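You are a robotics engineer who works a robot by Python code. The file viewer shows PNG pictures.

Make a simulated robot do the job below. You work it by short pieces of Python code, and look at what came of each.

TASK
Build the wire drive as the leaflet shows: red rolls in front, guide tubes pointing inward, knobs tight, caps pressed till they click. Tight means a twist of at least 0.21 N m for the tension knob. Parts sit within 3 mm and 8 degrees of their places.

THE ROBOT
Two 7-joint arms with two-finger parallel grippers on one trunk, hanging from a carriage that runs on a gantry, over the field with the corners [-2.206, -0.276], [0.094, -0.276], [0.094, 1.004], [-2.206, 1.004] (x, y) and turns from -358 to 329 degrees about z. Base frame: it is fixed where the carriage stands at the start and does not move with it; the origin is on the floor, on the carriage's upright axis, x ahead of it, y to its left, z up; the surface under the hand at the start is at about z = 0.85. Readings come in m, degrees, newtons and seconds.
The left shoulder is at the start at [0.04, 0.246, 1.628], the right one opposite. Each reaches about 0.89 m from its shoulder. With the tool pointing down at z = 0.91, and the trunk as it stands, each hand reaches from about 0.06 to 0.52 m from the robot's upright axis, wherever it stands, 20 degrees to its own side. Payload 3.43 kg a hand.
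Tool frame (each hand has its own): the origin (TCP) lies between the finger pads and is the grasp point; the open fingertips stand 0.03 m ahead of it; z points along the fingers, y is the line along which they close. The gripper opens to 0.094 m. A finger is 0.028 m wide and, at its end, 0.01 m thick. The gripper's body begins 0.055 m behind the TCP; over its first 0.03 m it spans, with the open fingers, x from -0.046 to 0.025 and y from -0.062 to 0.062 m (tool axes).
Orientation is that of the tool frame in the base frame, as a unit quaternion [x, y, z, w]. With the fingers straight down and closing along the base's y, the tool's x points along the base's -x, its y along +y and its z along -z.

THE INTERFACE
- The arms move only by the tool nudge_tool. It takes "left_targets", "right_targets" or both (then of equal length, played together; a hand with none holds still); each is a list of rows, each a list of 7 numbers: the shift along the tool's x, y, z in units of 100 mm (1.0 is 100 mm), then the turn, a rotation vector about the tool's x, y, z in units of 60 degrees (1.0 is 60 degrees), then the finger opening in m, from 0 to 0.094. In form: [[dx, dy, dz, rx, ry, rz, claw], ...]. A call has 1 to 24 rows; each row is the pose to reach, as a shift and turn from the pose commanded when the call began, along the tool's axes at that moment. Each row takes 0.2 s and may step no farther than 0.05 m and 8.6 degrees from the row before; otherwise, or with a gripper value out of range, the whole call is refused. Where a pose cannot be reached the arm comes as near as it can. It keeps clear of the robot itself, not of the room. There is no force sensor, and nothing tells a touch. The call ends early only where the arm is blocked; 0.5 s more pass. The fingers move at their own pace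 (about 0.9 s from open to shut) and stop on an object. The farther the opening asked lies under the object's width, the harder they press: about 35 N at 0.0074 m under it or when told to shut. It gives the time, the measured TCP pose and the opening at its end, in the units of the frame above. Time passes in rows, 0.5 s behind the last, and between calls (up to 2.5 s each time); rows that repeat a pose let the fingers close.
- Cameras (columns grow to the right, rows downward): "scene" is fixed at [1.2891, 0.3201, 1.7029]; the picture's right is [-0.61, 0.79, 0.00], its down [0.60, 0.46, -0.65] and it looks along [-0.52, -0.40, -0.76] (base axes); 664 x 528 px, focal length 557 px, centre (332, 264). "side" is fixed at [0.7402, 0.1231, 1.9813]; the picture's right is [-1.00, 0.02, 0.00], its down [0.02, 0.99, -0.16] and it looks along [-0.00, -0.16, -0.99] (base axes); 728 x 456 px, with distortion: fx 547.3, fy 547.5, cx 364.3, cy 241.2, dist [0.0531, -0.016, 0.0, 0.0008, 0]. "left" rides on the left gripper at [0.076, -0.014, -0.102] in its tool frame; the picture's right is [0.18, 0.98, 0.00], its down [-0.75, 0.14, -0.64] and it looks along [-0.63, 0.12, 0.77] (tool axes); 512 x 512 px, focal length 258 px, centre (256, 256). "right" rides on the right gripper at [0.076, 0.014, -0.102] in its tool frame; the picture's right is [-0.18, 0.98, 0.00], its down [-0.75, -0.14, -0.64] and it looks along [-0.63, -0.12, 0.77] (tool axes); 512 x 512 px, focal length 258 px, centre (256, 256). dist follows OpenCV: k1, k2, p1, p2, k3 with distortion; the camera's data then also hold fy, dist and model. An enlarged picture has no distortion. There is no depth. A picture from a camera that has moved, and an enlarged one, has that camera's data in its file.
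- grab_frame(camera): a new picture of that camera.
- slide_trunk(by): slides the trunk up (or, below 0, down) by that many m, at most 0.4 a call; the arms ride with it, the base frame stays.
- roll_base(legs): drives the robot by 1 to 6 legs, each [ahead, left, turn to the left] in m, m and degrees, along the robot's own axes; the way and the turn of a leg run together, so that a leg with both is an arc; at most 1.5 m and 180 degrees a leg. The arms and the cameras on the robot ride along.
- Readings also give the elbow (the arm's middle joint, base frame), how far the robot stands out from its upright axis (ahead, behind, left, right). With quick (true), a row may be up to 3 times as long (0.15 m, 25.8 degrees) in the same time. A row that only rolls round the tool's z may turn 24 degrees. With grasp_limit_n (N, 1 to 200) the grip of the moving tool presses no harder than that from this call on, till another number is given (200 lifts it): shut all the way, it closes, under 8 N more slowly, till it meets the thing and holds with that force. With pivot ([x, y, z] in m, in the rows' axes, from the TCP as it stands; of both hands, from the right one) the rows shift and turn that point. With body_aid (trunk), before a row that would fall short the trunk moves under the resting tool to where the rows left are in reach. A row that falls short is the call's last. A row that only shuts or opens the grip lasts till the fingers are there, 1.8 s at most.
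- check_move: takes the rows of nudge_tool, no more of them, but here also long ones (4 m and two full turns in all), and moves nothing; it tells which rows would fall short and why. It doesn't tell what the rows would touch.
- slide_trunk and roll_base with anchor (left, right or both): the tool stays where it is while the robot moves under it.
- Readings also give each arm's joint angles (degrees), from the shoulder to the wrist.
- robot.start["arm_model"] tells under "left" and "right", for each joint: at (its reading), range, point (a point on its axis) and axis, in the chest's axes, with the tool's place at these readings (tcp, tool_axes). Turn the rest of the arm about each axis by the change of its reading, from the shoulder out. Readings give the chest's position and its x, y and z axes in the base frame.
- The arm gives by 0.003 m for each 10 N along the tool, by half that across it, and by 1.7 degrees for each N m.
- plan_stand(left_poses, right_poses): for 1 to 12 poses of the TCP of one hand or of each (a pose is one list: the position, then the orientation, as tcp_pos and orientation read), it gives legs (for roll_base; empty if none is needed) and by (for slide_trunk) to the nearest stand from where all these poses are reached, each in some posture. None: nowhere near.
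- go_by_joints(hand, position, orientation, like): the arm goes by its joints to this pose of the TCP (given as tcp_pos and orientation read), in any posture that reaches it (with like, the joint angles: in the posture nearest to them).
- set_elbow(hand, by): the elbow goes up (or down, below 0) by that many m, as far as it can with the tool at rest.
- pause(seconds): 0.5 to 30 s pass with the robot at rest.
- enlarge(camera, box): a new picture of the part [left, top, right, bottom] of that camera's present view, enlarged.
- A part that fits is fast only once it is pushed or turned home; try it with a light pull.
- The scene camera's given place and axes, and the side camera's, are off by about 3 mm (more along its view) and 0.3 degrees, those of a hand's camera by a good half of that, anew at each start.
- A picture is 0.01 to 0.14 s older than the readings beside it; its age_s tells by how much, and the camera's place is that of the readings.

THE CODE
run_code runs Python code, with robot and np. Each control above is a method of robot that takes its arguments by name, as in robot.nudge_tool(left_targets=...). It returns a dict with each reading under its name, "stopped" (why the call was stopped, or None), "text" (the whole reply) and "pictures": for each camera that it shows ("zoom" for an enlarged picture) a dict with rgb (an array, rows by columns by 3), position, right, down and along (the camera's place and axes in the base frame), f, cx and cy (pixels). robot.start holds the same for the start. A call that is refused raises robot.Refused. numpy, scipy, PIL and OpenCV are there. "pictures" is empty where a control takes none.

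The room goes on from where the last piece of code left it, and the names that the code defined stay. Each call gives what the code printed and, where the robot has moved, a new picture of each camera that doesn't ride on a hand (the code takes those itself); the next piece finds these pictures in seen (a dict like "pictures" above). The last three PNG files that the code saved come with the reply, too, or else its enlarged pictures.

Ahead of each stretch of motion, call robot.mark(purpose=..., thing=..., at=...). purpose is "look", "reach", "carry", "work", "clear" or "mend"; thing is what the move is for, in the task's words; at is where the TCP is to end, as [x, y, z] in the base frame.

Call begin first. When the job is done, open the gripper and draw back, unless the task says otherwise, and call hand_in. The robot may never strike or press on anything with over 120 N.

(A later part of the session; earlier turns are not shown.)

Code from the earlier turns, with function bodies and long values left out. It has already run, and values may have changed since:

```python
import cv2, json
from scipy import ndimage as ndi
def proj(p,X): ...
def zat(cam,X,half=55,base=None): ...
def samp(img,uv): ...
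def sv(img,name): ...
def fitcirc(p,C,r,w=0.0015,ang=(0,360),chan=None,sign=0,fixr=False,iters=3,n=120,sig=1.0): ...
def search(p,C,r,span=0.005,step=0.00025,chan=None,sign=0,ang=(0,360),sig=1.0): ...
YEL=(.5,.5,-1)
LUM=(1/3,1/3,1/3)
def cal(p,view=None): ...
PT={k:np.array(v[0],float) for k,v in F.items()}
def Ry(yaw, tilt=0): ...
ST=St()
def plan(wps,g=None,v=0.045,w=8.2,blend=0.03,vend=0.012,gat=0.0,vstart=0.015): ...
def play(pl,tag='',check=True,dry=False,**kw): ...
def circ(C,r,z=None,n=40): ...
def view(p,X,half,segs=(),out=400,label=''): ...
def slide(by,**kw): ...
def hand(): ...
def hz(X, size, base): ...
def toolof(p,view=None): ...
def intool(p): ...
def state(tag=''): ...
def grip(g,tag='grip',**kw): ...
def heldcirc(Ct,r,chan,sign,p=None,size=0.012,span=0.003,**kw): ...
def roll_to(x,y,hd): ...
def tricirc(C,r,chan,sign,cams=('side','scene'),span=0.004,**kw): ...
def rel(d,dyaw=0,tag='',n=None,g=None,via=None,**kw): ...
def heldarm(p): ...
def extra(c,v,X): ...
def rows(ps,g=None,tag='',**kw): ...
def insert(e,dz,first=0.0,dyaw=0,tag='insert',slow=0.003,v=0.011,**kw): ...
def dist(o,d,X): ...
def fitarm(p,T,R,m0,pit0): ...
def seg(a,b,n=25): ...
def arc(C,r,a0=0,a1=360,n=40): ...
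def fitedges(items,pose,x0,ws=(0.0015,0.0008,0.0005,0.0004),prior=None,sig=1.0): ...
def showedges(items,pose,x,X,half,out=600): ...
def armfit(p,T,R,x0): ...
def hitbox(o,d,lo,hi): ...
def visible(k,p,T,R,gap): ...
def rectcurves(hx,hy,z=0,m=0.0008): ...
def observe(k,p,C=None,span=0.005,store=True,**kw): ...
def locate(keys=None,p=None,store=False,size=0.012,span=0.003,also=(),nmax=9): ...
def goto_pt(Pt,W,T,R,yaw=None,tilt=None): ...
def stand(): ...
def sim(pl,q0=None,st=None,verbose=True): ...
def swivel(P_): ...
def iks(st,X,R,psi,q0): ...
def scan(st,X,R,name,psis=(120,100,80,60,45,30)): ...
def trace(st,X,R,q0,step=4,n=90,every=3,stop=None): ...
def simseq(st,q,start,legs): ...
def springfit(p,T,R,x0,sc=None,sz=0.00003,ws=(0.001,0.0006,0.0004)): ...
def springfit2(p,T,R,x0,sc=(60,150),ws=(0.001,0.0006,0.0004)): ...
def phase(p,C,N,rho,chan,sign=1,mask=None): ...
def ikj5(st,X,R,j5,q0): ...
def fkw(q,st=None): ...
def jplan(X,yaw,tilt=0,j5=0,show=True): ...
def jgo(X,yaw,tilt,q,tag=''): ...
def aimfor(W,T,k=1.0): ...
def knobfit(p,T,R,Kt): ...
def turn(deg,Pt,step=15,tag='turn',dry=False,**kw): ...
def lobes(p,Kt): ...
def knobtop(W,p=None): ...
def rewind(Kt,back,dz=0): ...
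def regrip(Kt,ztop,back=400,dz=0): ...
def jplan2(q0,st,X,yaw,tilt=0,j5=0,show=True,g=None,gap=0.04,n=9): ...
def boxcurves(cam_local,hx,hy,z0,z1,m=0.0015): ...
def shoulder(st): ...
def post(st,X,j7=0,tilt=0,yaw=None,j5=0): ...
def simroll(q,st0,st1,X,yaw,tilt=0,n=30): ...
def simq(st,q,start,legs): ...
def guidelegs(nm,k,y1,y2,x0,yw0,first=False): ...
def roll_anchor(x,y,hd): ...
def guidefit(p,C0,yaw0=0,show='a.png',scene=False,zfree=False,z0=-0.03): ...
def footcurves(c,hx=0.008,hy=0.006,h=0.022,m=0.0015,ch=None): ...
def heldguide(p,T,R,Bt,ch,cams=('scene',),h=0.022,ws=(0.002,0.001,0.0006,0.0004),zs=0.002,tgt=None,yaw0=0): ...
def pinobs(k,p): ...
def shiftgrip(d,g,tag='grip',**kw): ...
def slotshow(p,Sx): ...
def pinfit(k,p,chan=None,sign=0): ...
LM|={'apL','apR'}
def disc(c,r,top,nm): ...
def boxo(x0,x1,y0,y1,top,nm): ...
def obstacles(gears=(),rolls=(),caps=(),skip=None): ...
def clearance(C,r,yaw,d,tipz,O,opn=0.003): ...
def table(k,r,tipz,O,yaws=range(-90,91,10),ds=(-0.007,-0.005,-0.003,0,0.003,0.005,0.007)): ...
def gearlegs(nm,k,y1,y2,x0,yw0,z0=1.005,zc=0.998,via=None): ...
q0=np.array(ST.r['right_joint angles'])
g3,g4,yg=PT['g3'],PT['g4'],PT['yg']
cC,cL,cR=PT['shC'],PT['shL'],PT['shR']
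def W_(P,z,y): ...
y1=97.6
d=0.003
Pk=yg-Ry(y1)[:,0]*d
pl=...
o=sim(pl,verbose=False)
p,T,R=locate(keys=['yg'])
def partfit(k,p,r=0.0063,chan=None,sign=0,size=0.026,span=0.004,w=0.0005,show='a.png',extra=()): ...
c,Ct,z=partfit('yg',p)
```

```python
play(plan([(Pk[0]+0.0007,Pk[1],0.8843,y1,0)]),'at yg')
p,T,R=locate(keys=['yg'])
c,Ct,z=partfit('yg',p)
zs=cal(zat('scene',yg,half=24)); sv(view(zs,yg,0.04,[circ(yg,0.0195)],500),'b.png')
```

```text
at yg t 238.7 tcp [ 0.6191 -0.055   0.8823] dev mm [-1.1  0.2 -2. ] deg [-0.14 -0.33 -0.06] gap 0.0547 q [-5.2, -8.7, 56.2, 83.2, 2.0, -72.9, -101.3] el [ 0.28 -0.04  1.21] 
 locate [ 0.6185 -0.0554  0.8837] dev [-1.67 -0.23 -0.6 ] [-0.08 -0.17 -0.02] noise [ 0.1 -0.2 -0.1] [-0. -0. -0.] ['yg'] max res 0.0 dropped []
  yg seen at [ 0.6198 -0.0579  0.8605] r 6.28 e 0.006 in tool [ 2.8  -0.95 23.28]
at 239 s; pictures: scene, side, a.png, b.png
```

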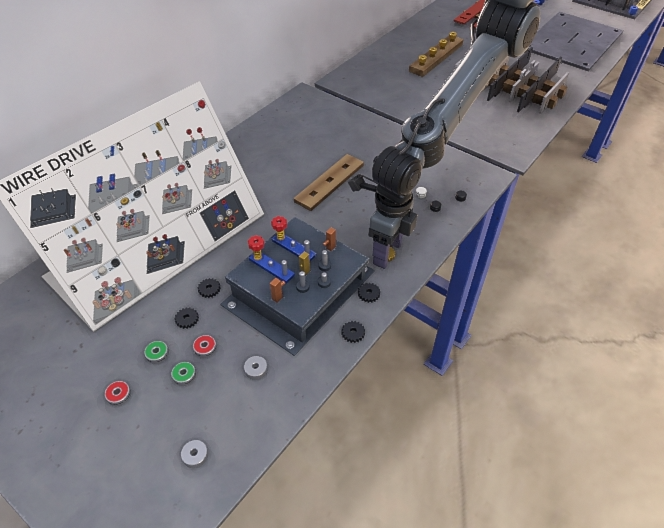

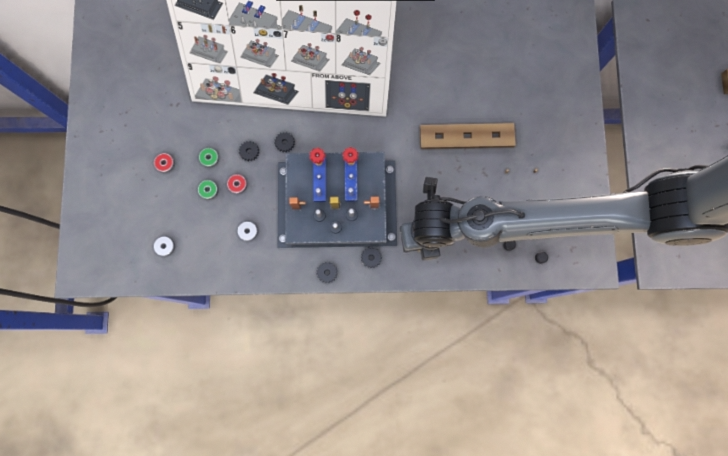

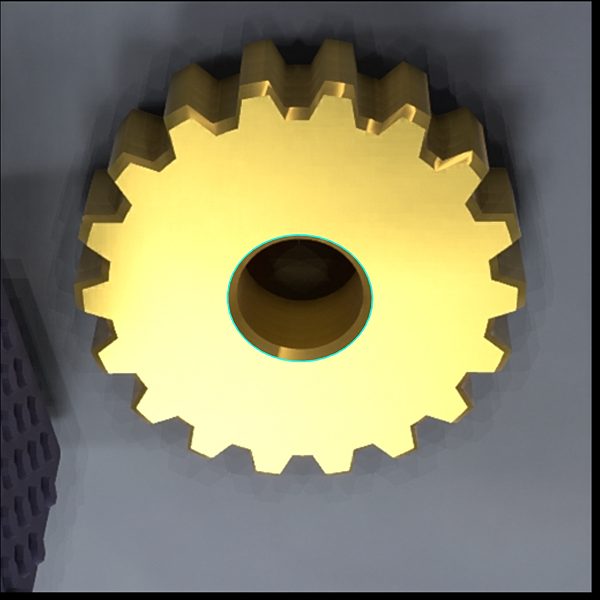

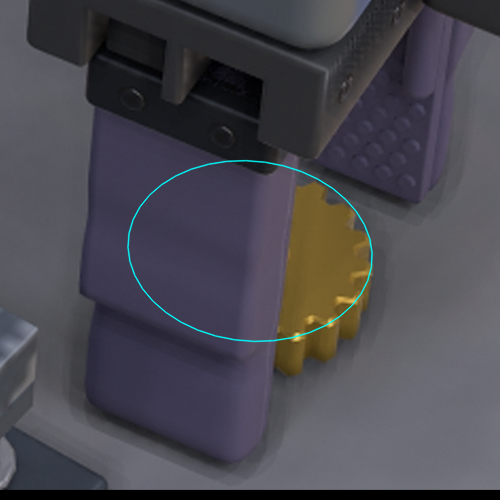

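```python
grip(0.033)
LM.discard('yg')
p=hand(); o=heldcirc(Ct*[1,0,1],0.0063,None,0,p,span=0.002,w=0.0005); Gt=o[0]; print(Gt*1000,o[1])
y2=90.5; E=cC-Ry(y2)@np.r_[Gt[:2],0]
robot.mark(purpose='carry',thing='yellow gear',at=[float(E[0]),float(E[1]),0.954])
pl=plan([W_(ST.X,0.945,y1),(0.68,-0.045,0.985,94,0),(0.775,-0.05,0.99,y2,0),W_(E,0.99,y2),W_(E,0.981,y2)],blend=[0.03,0.03,0.02,0.008],vstart=0.01)
o=sim(pl,verbose=False); print(len(pl),o[-1][0].round(0),min(a[2] for a in o),any(a[4] for a in o))
play(pl,'over shC')
LM.discard('shC')
p,T,R=locate()
def heldpart(p,T,R,Gt,tgt,r=0.0063,chan=None,sign=0,ro=0.0195,th=0.01,scene=True,span=0.0015):
    o=heldcirc(Gt,r,chan,sign,p,span=span,w=0.0005); Gt=o[0]; W=T+R@Gt; Bm=W+R[:,2]*th
    ims=[view(cal(hz(W,ro*1.7,p),p['view']),W,ro*1.6,[circ(W,r),circ(tgt,0.005)],520)]
    if scene: ims.append(view(cal(zat('scene',W,half=26)),W-[0,0,0.008],0.04,[circ(W,r),circ(W,ro),circ(tgt,0.005)],520))
    sv(np.hstack(ims),'a.png'); print(' in tool',(Gt*1000).round(2),'r',round(o[1]*1000,2),'bottom',Bm,'to target',((Bm-tgt)*1000).round(2)); return Gt,Bm
Gt,Bm=heldpart(p,T,R,Gt,cC)
```

```text
grip t 239.4 tcp [ 0.6178 -0.0541  0.8822] dev mm [-2.4  1.1 -2.1] deg [-0.13 -0.5  -0.06] gap 0.0356 q [-5.2, -8.7, 56.2, 83.1, 2.0, -72.7, -101.3] el [ 0.28 -0.04  1.21] 
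[ 2.3557 -0.164  23.2823] 0.006332622039205976
8 [  9.  14.  57.  69.   4. -85. -98.] 13.1501999491058 False
over shC t 241.5 tcp [ 0.795  -0.0807  0.9799] dev mm [ 2.2 -2.3 -1.1] deg [0.   0.   0.31] gap 0.0358 q [9.0, 14.1, 57.5, 68.6, 1.5, -85.3, -96.0] el [ 0.44 -0.05  1.23] 
 locate [ 0.7931 -0.0804  0.9802] dev [ 0.33 -2.08 -0.77] [0.05 0.08 0.09] noise [-1.1 -0.5  1.1] [-0.03  0.01 -0.07] ['shL', 'shR', 'apL', 'apR', 'g3', 'grey2'] max res 0.06 dropped []
 in tool [ 2.37 -0.17 23.28] r 6.33 bottom [ 0.7933 -0.0828  0.9469] to target [ 0.3  -2.06 10.26]
at 241 s; pictures: scene, side, a.png
```

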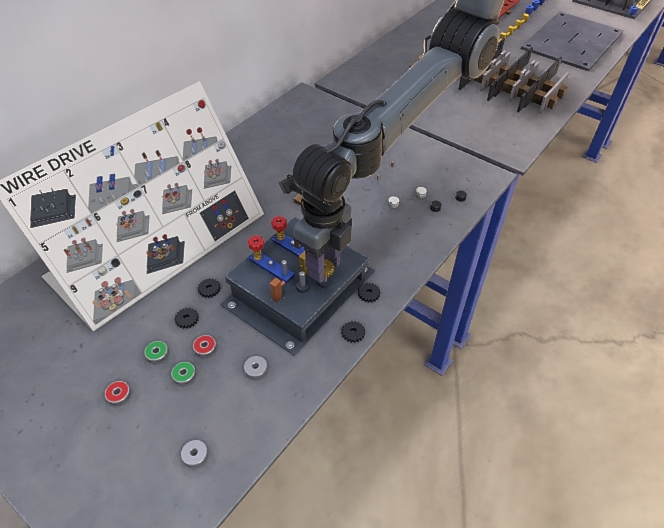

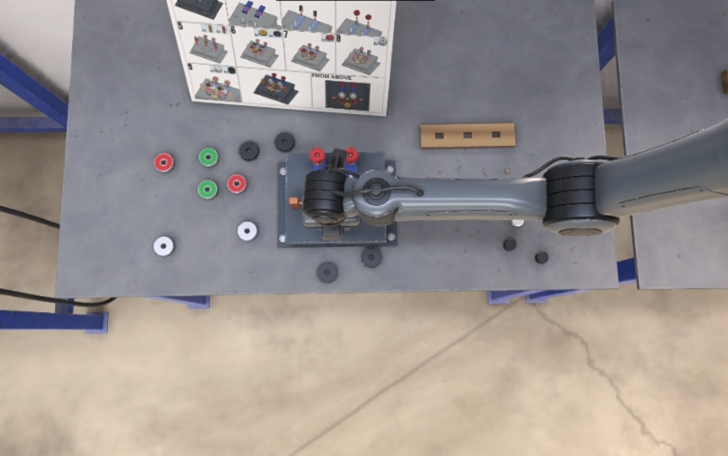

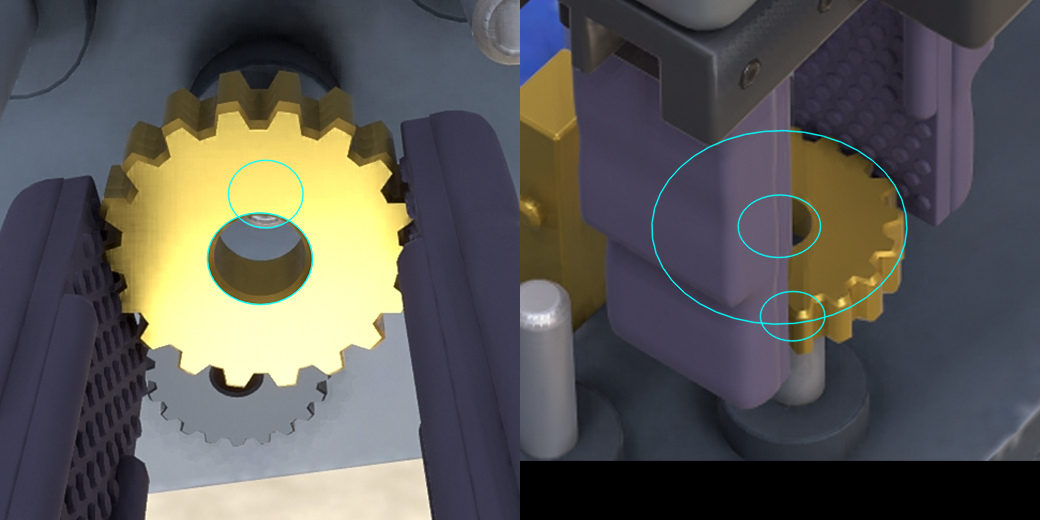

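```python
insert([-0.0002,0.0012],0.0258,first=0.004,slow=0.004,v=0.008)
p,T,R=locate()
Gt,Bm=heldpart(p,T,R,Gt,cC); print(Bm[2]-0.9203)
```

```text
insert t 242.9 tcp [ 0.7934 -0.0772  0.9544] dev mm [ 0.8 -0.  -0.8] deg [0.   0.   0.15] gap 0.0358 q [9.5, 14.7, 57.0, 63.4, 1.4, -80.8, -95.4] el [ 0.44 -0.06  1.24] 
 locate [ 0.7924 -0.0774  0.955 ] dev [-0.18 -0.29 -0.2 ] [-0.12 -0.09  0.05] noise [-0.9 -0.7 -0.4] [-0.02  0.   -0.11] ['shL', 'shR', 'apR', 'apL', 'g3', 'grey2'] max res 0.07 dropped []
 in tool [ 2.36 -0.19 23.28] r 6.34 bottom [ 0.7927 -0.0799  0.9217] to target [ -0.29   0.84 -14.96]
0.0014256222915238759
at 243 s; pictures: scene, side, a.png
```

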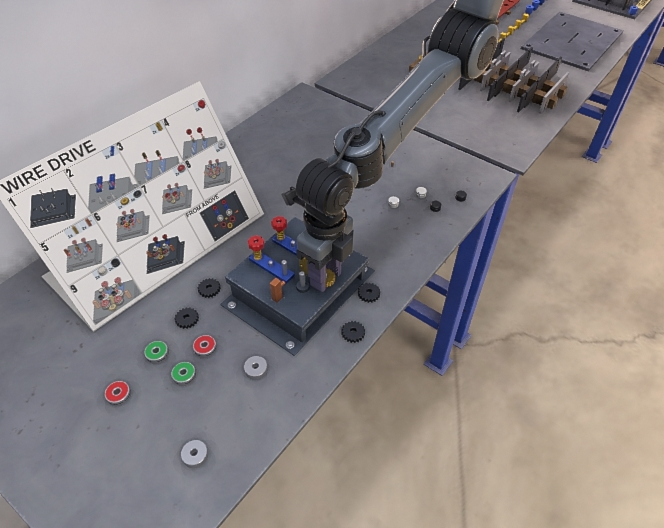

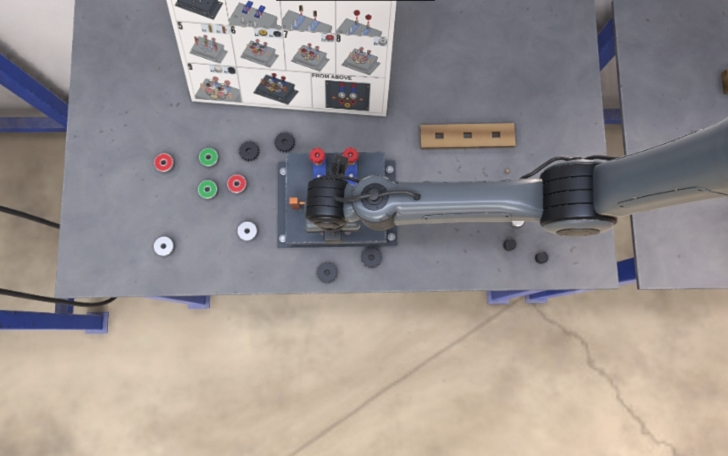

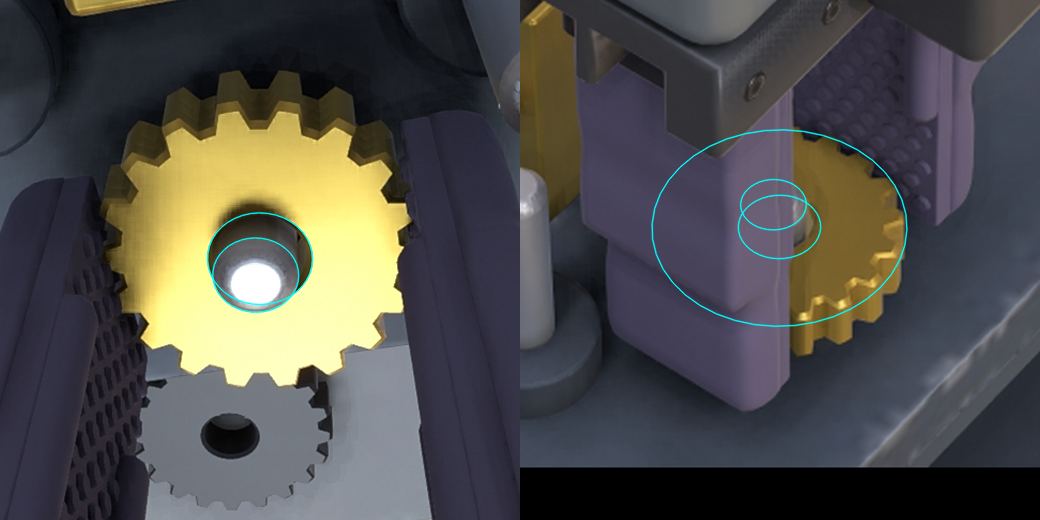

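```python
shiftgrip([0.0002,-0.0004,-0.0015],0.048,tag='set down')
p,T,R=locate()
def gearon(k,p,N,rho,chan,sign=1,show='a.png',zt=0.9303):
    C=np.r_[PT[k][:2],zt]; z=cal(hz(C,0.028,p),p['view']); ph=phase(z,C,N,rho,chan,sign)
    a=np.radians(ph[0]+np.arange(N)*360/N); sg=[np.array([C+[0.016*np.cos(t),0.016*np.sin(t),0],C+[0.024*np.cos(t),0.024*np.sin(t),0]]) for t in a]
    sv(view(z,C,0.028,sg+[circ(C,0.0063)],600),show); return ph
PHG={}
PHG['shC']=gearon('shC',p,18,[0.0175,0.018,0.0185],YEL)[0]; print(PHG)
z=cal(hz(g3,0.028,p),p['view']); ph=phase(z,g3,20,[0.0195,0.02,0.0205],LUM,1); print(ph)
def spokes(C,ph,N,r0=0.016,r1=0.024): return [np.array([C+[r0*np.cos(t),r0*np.sin(t),0],C+[r1*np.cos(t),r1*np.sin(t),0]]) for t in np.radians(ph+np.arange(N)*360/N)]
sv(view(z,g3,0.028,spokes(g3,ph[0],20)+[circ(g3,0.0215)],600),'b.png')
```

```text
set down t 244.3 tcp [ 0.7934 -0.0774  0.9529] dev mm [ 0.6  0.2 -0.8] deg [0.   0.   0.15] gap 0.0474 q [9.5, 14.8, 57.0, 62.9, 1.3, -80.4, -95.3] el [ 0.44 -0.06  1.24] 
 locate [ 0.7922 -0.0772  0.9527] dev [-0.61  0.35 -0.95] [-0.12 -0.09  0.06] noise [-1.3  0.1  0.5] [-0.01  0.02 -0.05] ['shL', 'shR', 'apR', 'apL', 'g3', 'grey2'] max res 0.05 dropped []
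{'shC': np.float64(10.553140918945262)}
(np.float64(8.837789596278055), np.float64(11.981886213691192))
at 244 s; pictures: scene, side, a.png, b.png
```

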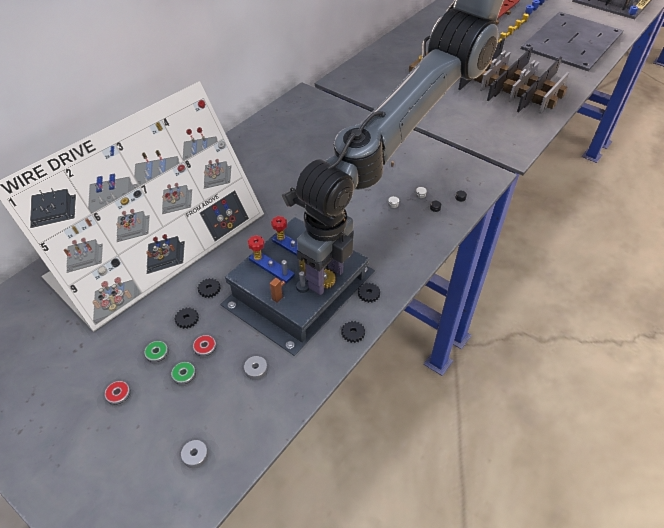

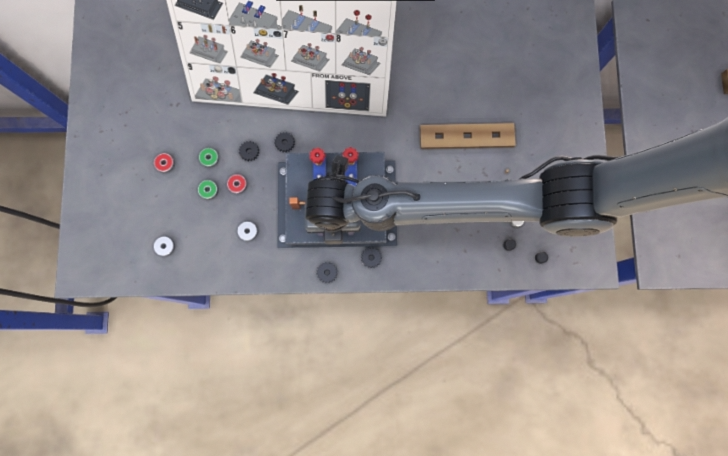

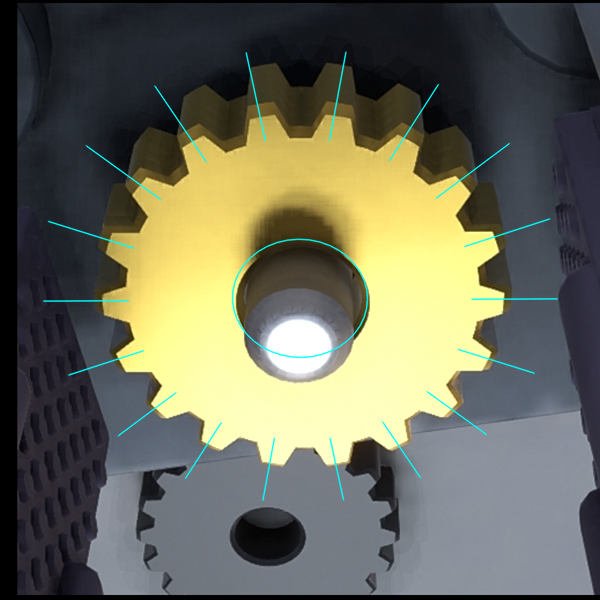

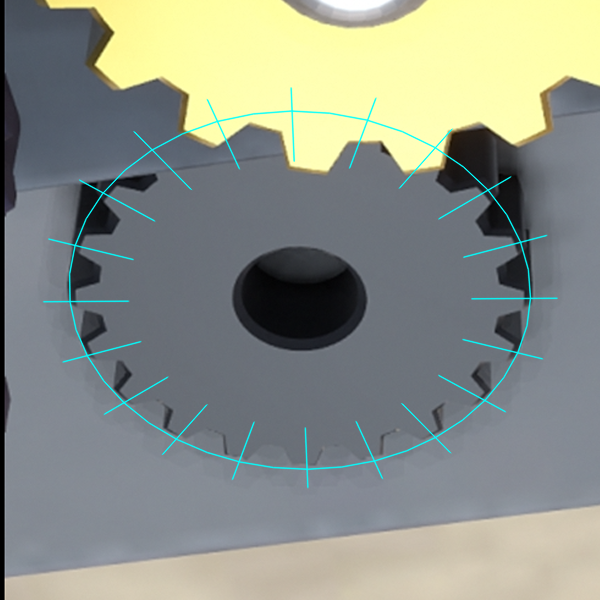

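```python
PHG['g3']=8.8
y1=-90; d=-0.004; Pk=g4-Ry(y1)[:,0]*d
robot.mark(purpose='reach',thing='black gear',at=[float(Pk[0]),float(Pk[1]),0.8836])
pl=plan([W_(ST.X,0.99,90),(0.77,-0.02,0.982,15,0),(0.735,-0.005,0.958,-70,0),W_(Pk,0.935,y1),W_(Pk,0.912,y1)],g=0.057,gat=0.2,blend=[0.014,0.02,0.02,0.012])
o=sim(pl,verbose=False); print(len(pl),o[-1][0].round(0),min(a[2] for a in o),any(a[4] for a in o))
play(pl,'over g4')
p,T,R=locate(also=['g4'])
c,Ct,z=partfit('g4',p); ph=phase(z,c,20,[0.0195,0.02,0.0205],LUM,1); print(ph)
sv(view(z,c,0.028,spokes(c,ph[0],20)+[circ(c,0.0215)],600),'a.png'); sv(p['rgb'],'b.png')
```

```text
24 [ 30.   2.  77.  61.  58. -55.  17.] 16.725075303712146 False
over g4 t 249.6 tcp [ 0.7227 -0.024   0.911 ] dev mm [-0.2 -0.9 -1. ] deg [-0.    0.16 -0.24] gap 0.0566 q [30.9, 1.9, 78.9, 60.7, 58.4, -54.1, 14.8] el [0.45 0.08 1.26] 
 locate [ 0.722  -0.0237  0.9119] dev [-0.93 -0.61 -0.11] [-0.02  0.1  -0.1 ] noise [-1.5 -1.2  0.4] [-0.02  0.03  0.06] ['g4', 'g3'] max res 0.05 dropped []
  g4 seen at [ 0.7245 -0.0255  0.8605] r 6.26 e 0.012 in tool [-3.07  1.07 50.89]
(np.float64(6.629157096493115), np.float64(2.0480351503983445))
at 250 s; pictures: scene, side, a.png, b.png
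```

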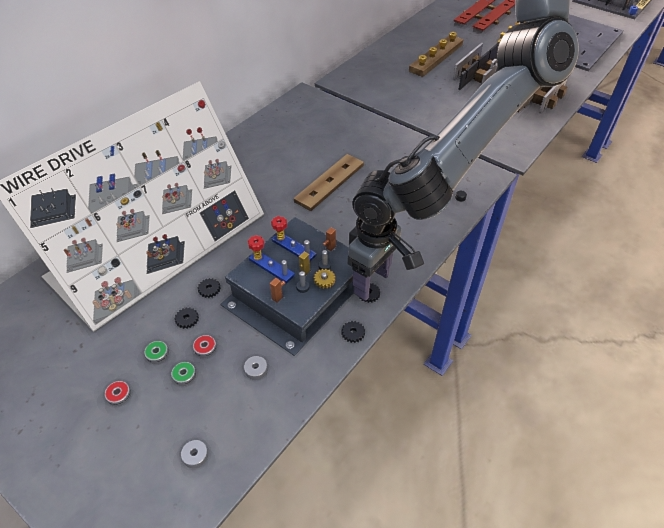

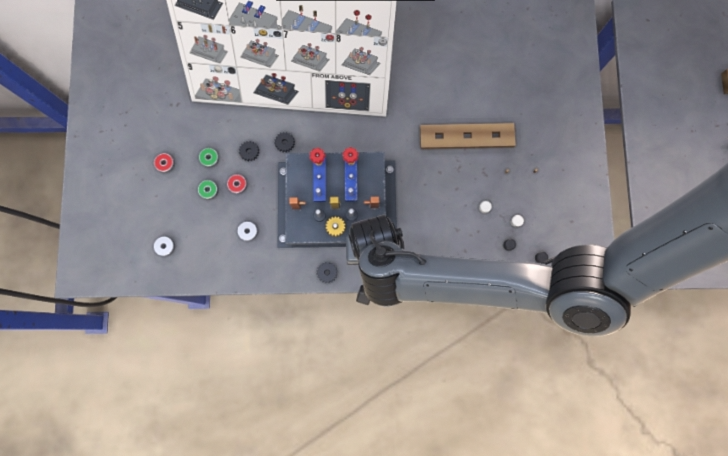

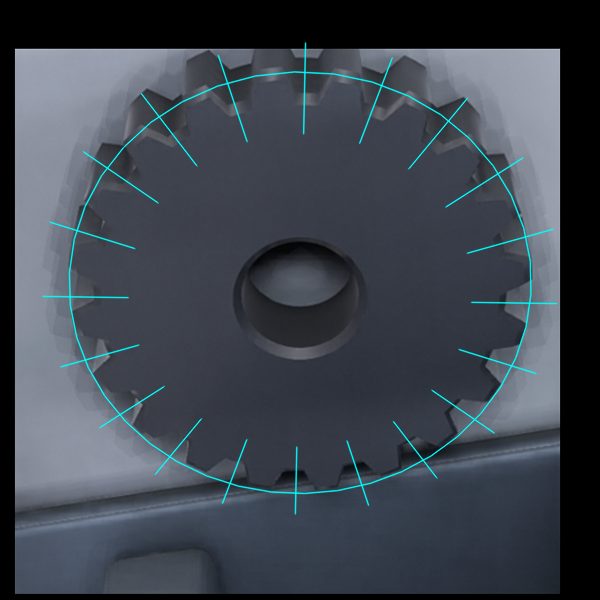

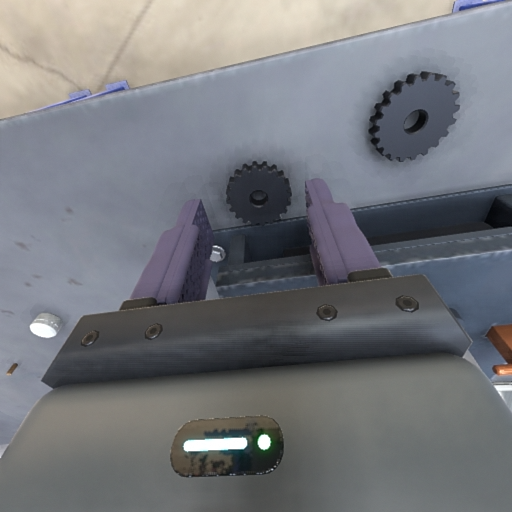

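```python
def phase2(p,C,N,rho,rin,mask=None):
    a=np.radians(np.arange(0,360,1.)); img=cv2.GaussianBlur(p['rgb'].astype(np.float32),(0,0),0.7); out=0
    ring=lambda r_: samp(img,proj(p,np.c_[C[0]+r_*np.cos(a),C[1]+r_*np.sin(a),np.full(360,C[2])])[None])[0]
    ref=ndi.uniform_filter1d(ring(rin),int(round(360/N)),axis=0,mode='wrap')
    for r_ in rho:
        v=-np.sqrt(np.minimum(np.linalg.norm(ring(r_)-ref,axis=1),30)); v=v-ndi.uniform_filter1d(v,int(round(360/N)),mode='wrap')
        if mask is not None: v=v*mask(np.degrees(a))
        out=out+(v*np.exp(1j*N*a)).sum()
    return np.degrees(np.angle(out))/N%(360/N),abs(out)/360/len(rho)
BR=[0.0192,0.0197,0.0202]
ph=phase2(z,c,20,BR,0.0168); print(ph)
y1=-83.4; Pk=g4-Ry(y1)[:,0]*d
play(plan([(Pk[0]+0.0005,Pk[1]+0.0003,0.8840,y1,0)]),'at g4')
p,T,R=locate(keys=['g4','g3'])
c,Ct,z=partfit('g4',p); ph=phase2(z,c,20,BR,0.0168); print(ph, R.T@(g4-T)*1000)
sv(view(z,c,0.028,spokes(c,ph[0],20)+[circ(c,0.0215)],600),'a.png')
```

```text
(np.float64(14.905850331937506), np.float64(0.8283966190461792))
at g4 t 250.5 tcp [ 0.7221 -0.0239  0.8816] dev mm [-0.9 -1.  -2.4] deg [-0.01  0.16  0.05] gap 0.0566 q [29.6, 3.6, 80.0, 54.3, 50.9, -51.8, 15.5] el [0.45 0.06 1.26] 
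 locate [ 0.7217 -0.024   0.8833] dev [-1.3  -1.11 -0.7 ] [-0.13  0.23  0.05] noise [-0.5  0.1 -0.8] [-0.    0.02  0.02] ['g4', 'g3'] max res 0.02 dropped []
  g4 seen at [ 0.7234 -0.0277  0.8605] r 6.32 e 0.011 in tool [-3.72  0.89 23.58]
(np.float64(15.06047577831095), np.float64(0.9623848119690898)) [-3.245   0.9795 22.7774]
at 251 s; pictures: scene, side, a.png
```

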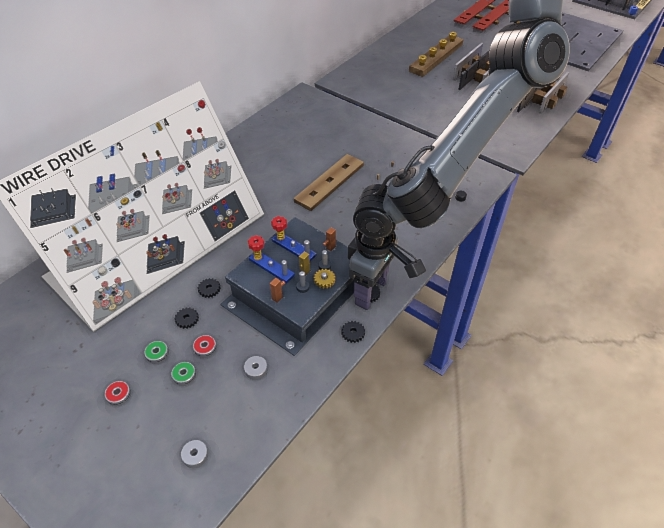

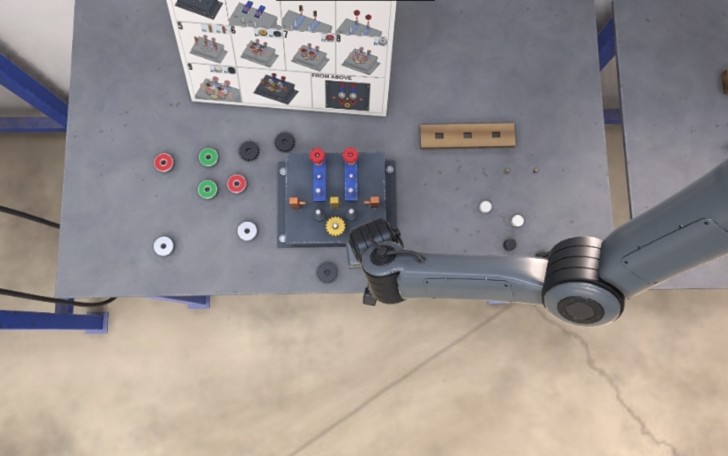

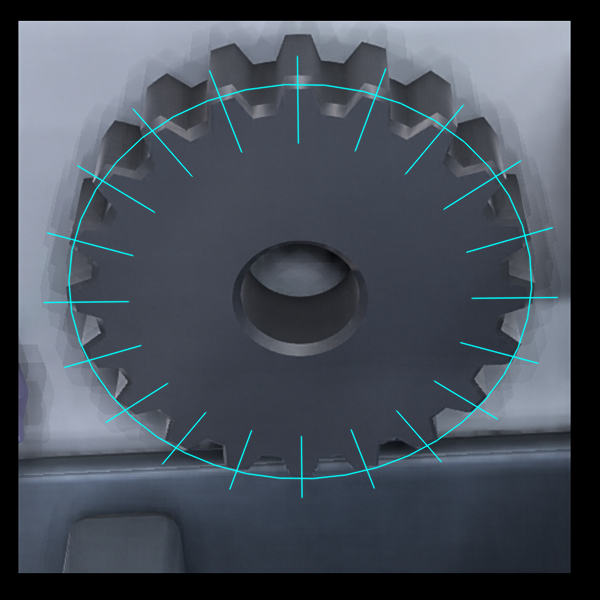

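```python
grip(0.037)
LM.discard('g4')
p=hand(); o=heldcirc(np.array([-0.0033,0,0.0229]),0.0063,None,0,p,span=0.002,w=0.0005); Gt=o[0]; print(Gt*1000,o[1])
def heldphase(p,T,R,Gt):
    W=T+R@Gt; z=cal(hz(W,0.028,p),p.get('view')); yw=np.degrees(np.arctan2(-R[1,0],-R[0,0]))
    m=lambda a:(abs(np.cos(np.radians(a-yw)))>0.45)*1.0
    ph=phase2(z,W,20,BR,0.0168,mask=m); return ph[0],yw,z,W
def meshyaw(k,k0,N0,rel,near):
    """hand yaw at which the held gear (tooth phase = yaw + rel) meshes with the gear on k0"""
    th=np.degrees(np.arctan2(*(PT[k]-PT[k0])[1::-1])); u=(PHG[k0]-th)*N0/360
    y=(0.5-u)*18+th+180-rel; return near+((y-near+9)%18-9)
T,R=toolof(p); ph,yw,z,W=heldphase(p,T,R,Gt); rel_=(ph-yw)%18; y2=meshyaw('shR','shC',18,rel_,4); print(ph,yw,rel_,y2, clearance(cR,0.0213,y2,Gt[0],0.9263,obstacles(['shC'],skip='shR')))
E=cR-Ry(y2)@np.r_[Gt[:2],0]
robot.mark(purpose='carry',thing='black gear',at=[float(E[0]),float(E[1]),0.956])
pl=plan([(ST.X[0],ST.X[1]+0.012,0.915,y1,0),(ST.X[0]+0.004,ST.X[1]+0.012,0.962,-65,0),(0.745,-0.045,1.003,-10,0),W_(E,1.006,y2),W_(E,0.997,y2)],blend=[0.012,0.02,0.02,0.008],vstart=0.01)
o=sim(pl,verbose=False); print(len(pl),o[-1][0].round(0),min(a[2] for a in o),any(a[4] for a in o))
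assert not any(a[4] for a in o) and min(a[2] for a in o)>5
play(pl,'over shR')
LM.discard('shR'); LM.add('shC')
p,T,R=locate()
Gt,Bm=heldpart(p,T,R,Gt,cR,ro=0.0215)
```

```text
grip t 251.5 tcp [ 0.7221 -0.024   0.8816] dev mm [-0.9 -1.1 -2.4] deg [-0.01  0.16  0.05] gap 0.0398 q [29.6, 3.6, 80.0, 54.4, 50.9, -51.8, 15.5] el [0.45 0.06 1.26] 
[-3.0406 -0.0582 22.9   ] 0.006285979461078992
14.911718185572559 -83.3803979020149 8.292116087587459 7.30281346413031 (np.float64(0.002219768831999862), 'apR')
13 [ 10.  11.  55.  73.  52. -88. -60.] 11.79837078799892 False
over shR t 254.6 tcp [ 0.7577 -0.103   0.9972] dev mm [-0.3  2.   0.2] deg [-0.13  0.22 -0.08] gap 0.0398 q [8.8, 11.1, 54.5, 75.0, 47.8, -88.7, -55.5] el [ 0.42 -0.05  1.22] 
 locate [ 0.757  -0.1036  0.9976] dev [-1.01  1.37  0.62] [-0.21 -0.03 -0.06] noise [-0.8  0.1  0.2] [-0.02 -0.03 -0.1 ] ['shL', 'pinR', 'knobR', 'knobL', 'g3'] max res 0.09 dropped []
 in tool [-3.1  -0.05 22.9 ] r 6.28 bottom [ 0.7601 -0.1034  0.9647] to target [-0.94  1.26 12.48]
at 255 s; pictures: scene, side, a.png
```

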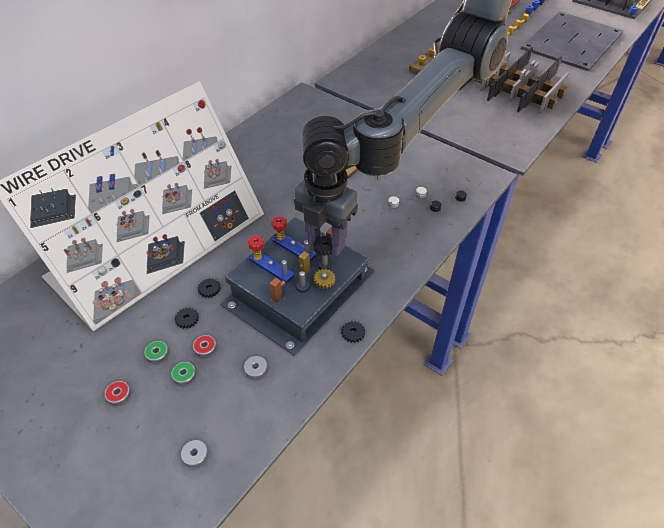

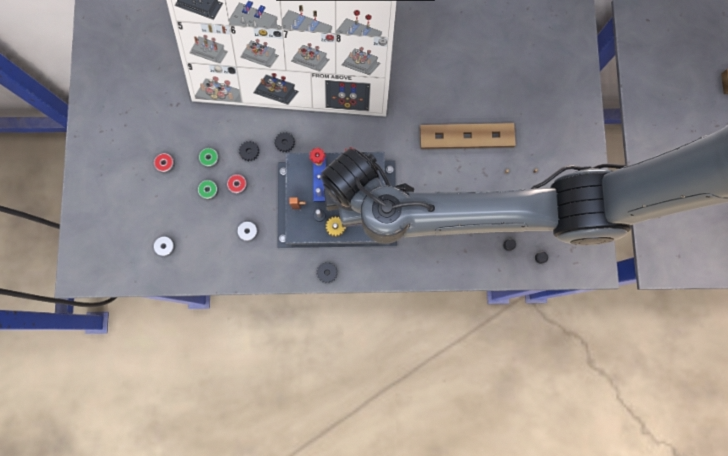

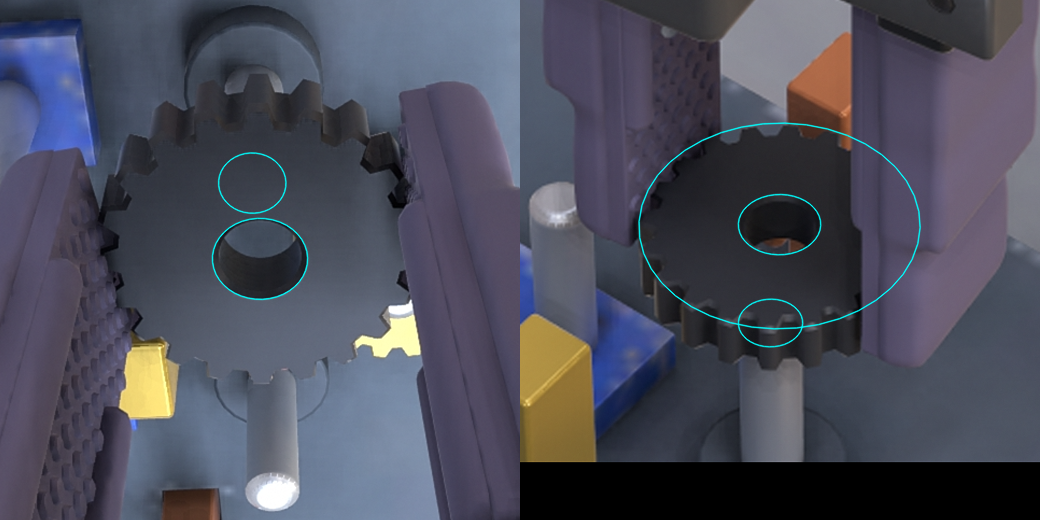

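```python
insert([0.0005,-0.0007],0.0312,first=0.004,slow=0.004,v=0.008)
p,T,R=locate()
Gt,Bm=heldpart(p,T,R,Gt,cR,ro=0.0215); print(Bm[2]-0.9303)
def meshview(k,k0,name='b.png'):
    M=(PT[k]+PT[k0])/2; M[2]=0.934
    a=view(cal(zat('scene',M,half=20)),M,0.03,[],520)
    A=(PT[k]+PT['ap'+k[-1] if k.startswith('sh') else 'sh'+k[-1]])/2; A[2]=0.945
    b=view(cal(hz(A,0.04,p),p['view']),A,0.038,[],520); sv(np.hstack([a,b]),name)
meshview('shR','shC'); print(heldphase(p,T,R,Gt)[:2])
```

```text
insert t 256.3 tcp [ 0.7578 -0.1052  0.9644] dev mm [-0.7  0.5 -1.4] deg [-0.14  0.34 -0.08] gap 0.0398 q [12.4, 10.1, 59.9, 68.7, 43.4, -81.4, -55.8] el [ 0.43 -0.03  1.23] 
 locate [ 0.7576 -0.1052  0.9651] dev [-0.86  0.54 -0.74] [-0.25  0.1  -0.14] noise [ 0.7 -0.  -0.3] [-0.01 -0.02 -0.05] ['pinR', 'knobR', 'g3'] max res 0.06 dropped []
 in tool [-3.41 -0.07 22.9 ] r 6.18 bottom [ 0.761  -0.105   0.9322] to target [ -0.05  -0.28 -20.09]
0.0018560709334710657
(np.float64(15.530870120153764), np.float64(7.166624994254005))
at 256 s; pictures: scene, side, a.png, b.png
```

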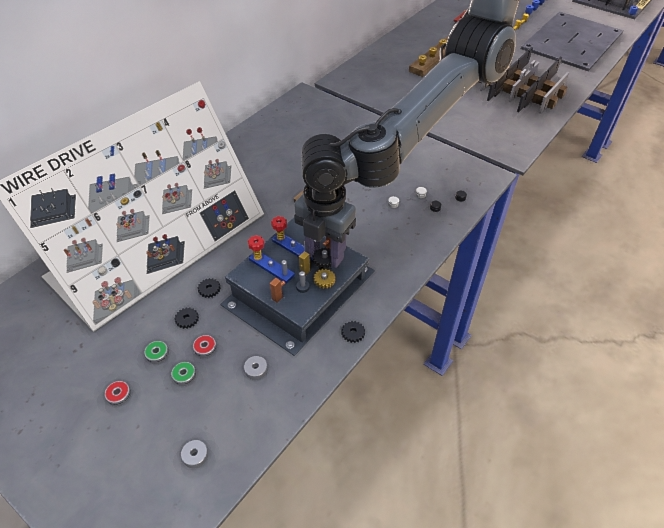

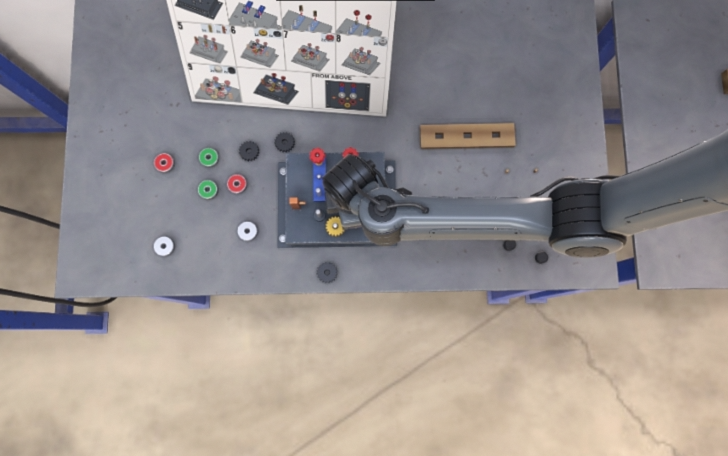

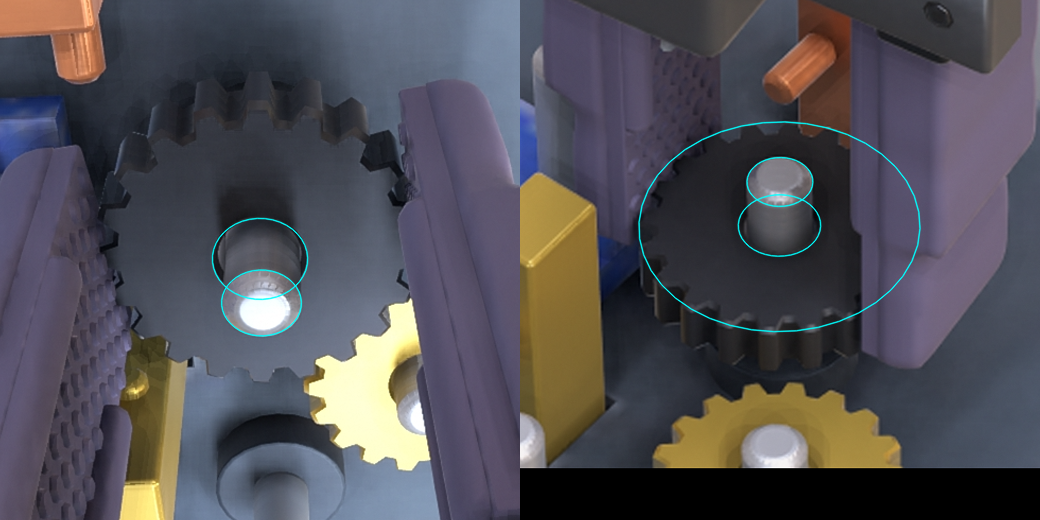

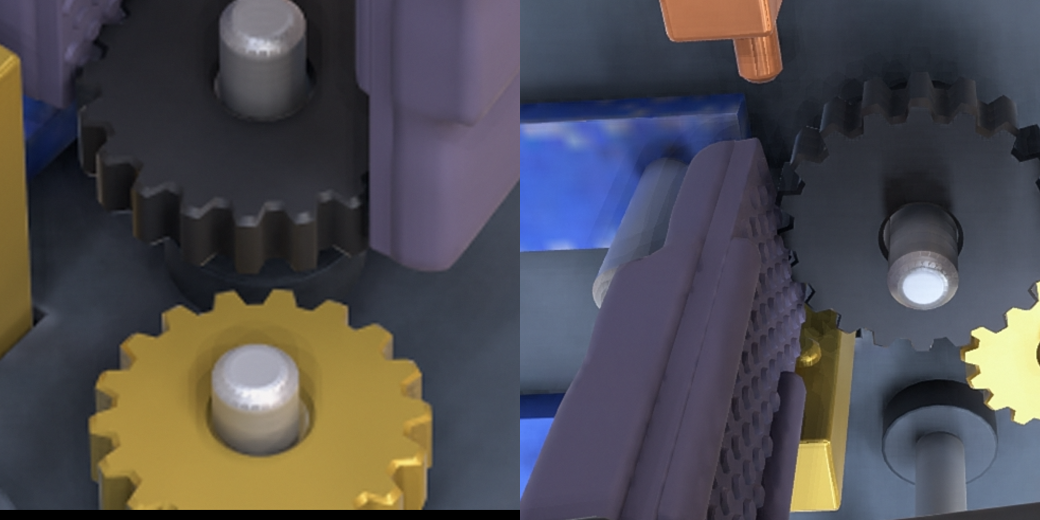

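```python
def fingerwire(T,R,gap):
    h=gap/2; out=[]
    for s in(1,-1):
        for (y0,y1,z0,z1) in((h,h+0.010,0.0,0.030),(h,h+0.015,-0.03,0.0)):
            for z_ in(z0,z1): out.append(np.array([T+R@[a,s*b,z_] for a,b in((-.014,y0),(.014,y0),(.014,y1),(-.014,y1),(-.014,y0))]))
    return out
zs=cal(zat('scene',T-[0,0,0.015],half=32)); sv(view(zs,T-[0,0,0.012],0.042,fingerwire(T,R,0.0398)+[circ(PT['apR'],0.005)],900),'a.png')
```

```text
at 256 s; pictures: a.png
```

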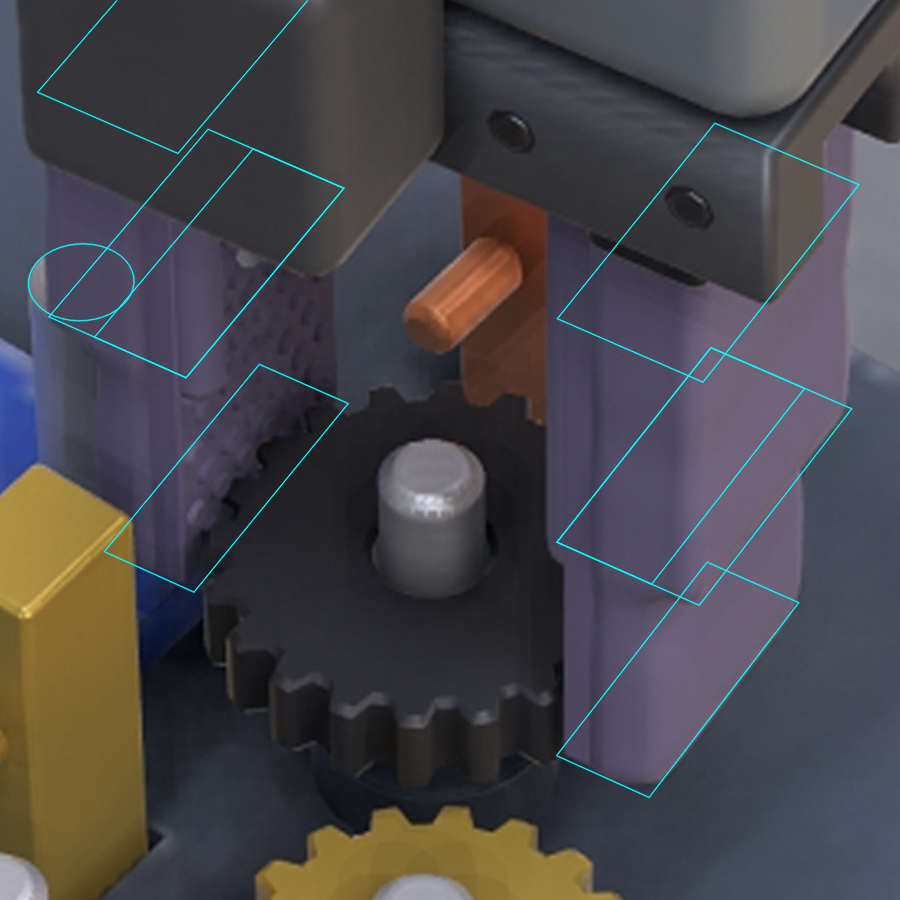

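```python
rows([(0,0.0002,-0.004),(0,0.0002,-0.008)],tag='mesh')
p,T,R=locate(); W=T+R@Gt; print(W[2]-0.9303)
meshview('shR','shC')
if W[2]-0.9303<0.0052:
    robot.mark(purpose='clear',thing='black gear',at=[float(ST.X[0]),float(ST.X[1]),1.0])
    grip(0.047)
    p,T,R=locate(); meshview('shR','shC','c.png')
    C=np.r_[cR[:2],0.9303]; z=cal(hz(C,0.028,p),p['view']); ph=phase2(z,C,20,BR,0.0168); PHG['shR']=ph[0]; print(ph)
    zs=cal(zat('scene',C,half=22))
    sv(np.hstack([view(z,C,0.028,spokes(C,ph[0],20)+[circ(C,0.0063)],520),view(zs,C,0.03,[circ(C,0.021),circ(C,0.0063)],520)]),'a.png')
```

```text
mesh t 257.1 tcp [ 0.7576 -0.1046  0.9565] dev mm [-0.9  0.9 -1.3] deg [-0.13  0.22 -0.19] gap 0.0398 q [13.1, 10.0, 61.1, 67.2, 42.3, -79.7, -55.6] el [ 0.43 -0.02  1.23] 
 locate [ 0.7576 -0.1052  0.9573] dev [-0.94  0.33 -0.54] [-0.23  0.04 -0.16] noise [-1.6  0.2  0.1] [-0.1   0.04  0.01] ['pinR', 'knobR', 'g3'] max res 0.07 dropped []
0.00405211871555311
grip t 257.9 tcp [ 0.7578 -0.1046  0.9567] dev mm [-0.7  0.9 -1.1] deg [-0.13  0.22 -0.19] gap 0.0468 q [13.1, 10.0, 61.1, 67.2, 42.3, -79.7, -55.6] el [ 0.43 -0.02  1.23] 
 locate [ 0.7577 -0.1052  0.9574] dev [-0.81  0.34 -0.4 ] [-0.22  0.01 -0.16] noise [-1.6  0.1  0.1] [-0.1   0.04  0.01] ['pinR', 'knobR', 'g3'] max res 0.07 dropped []
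(np.float64(15.522059613124), np.float64(0.6886554759517628))
at 258 s; pictures: scene, side, b.png, c.png, a.png
```

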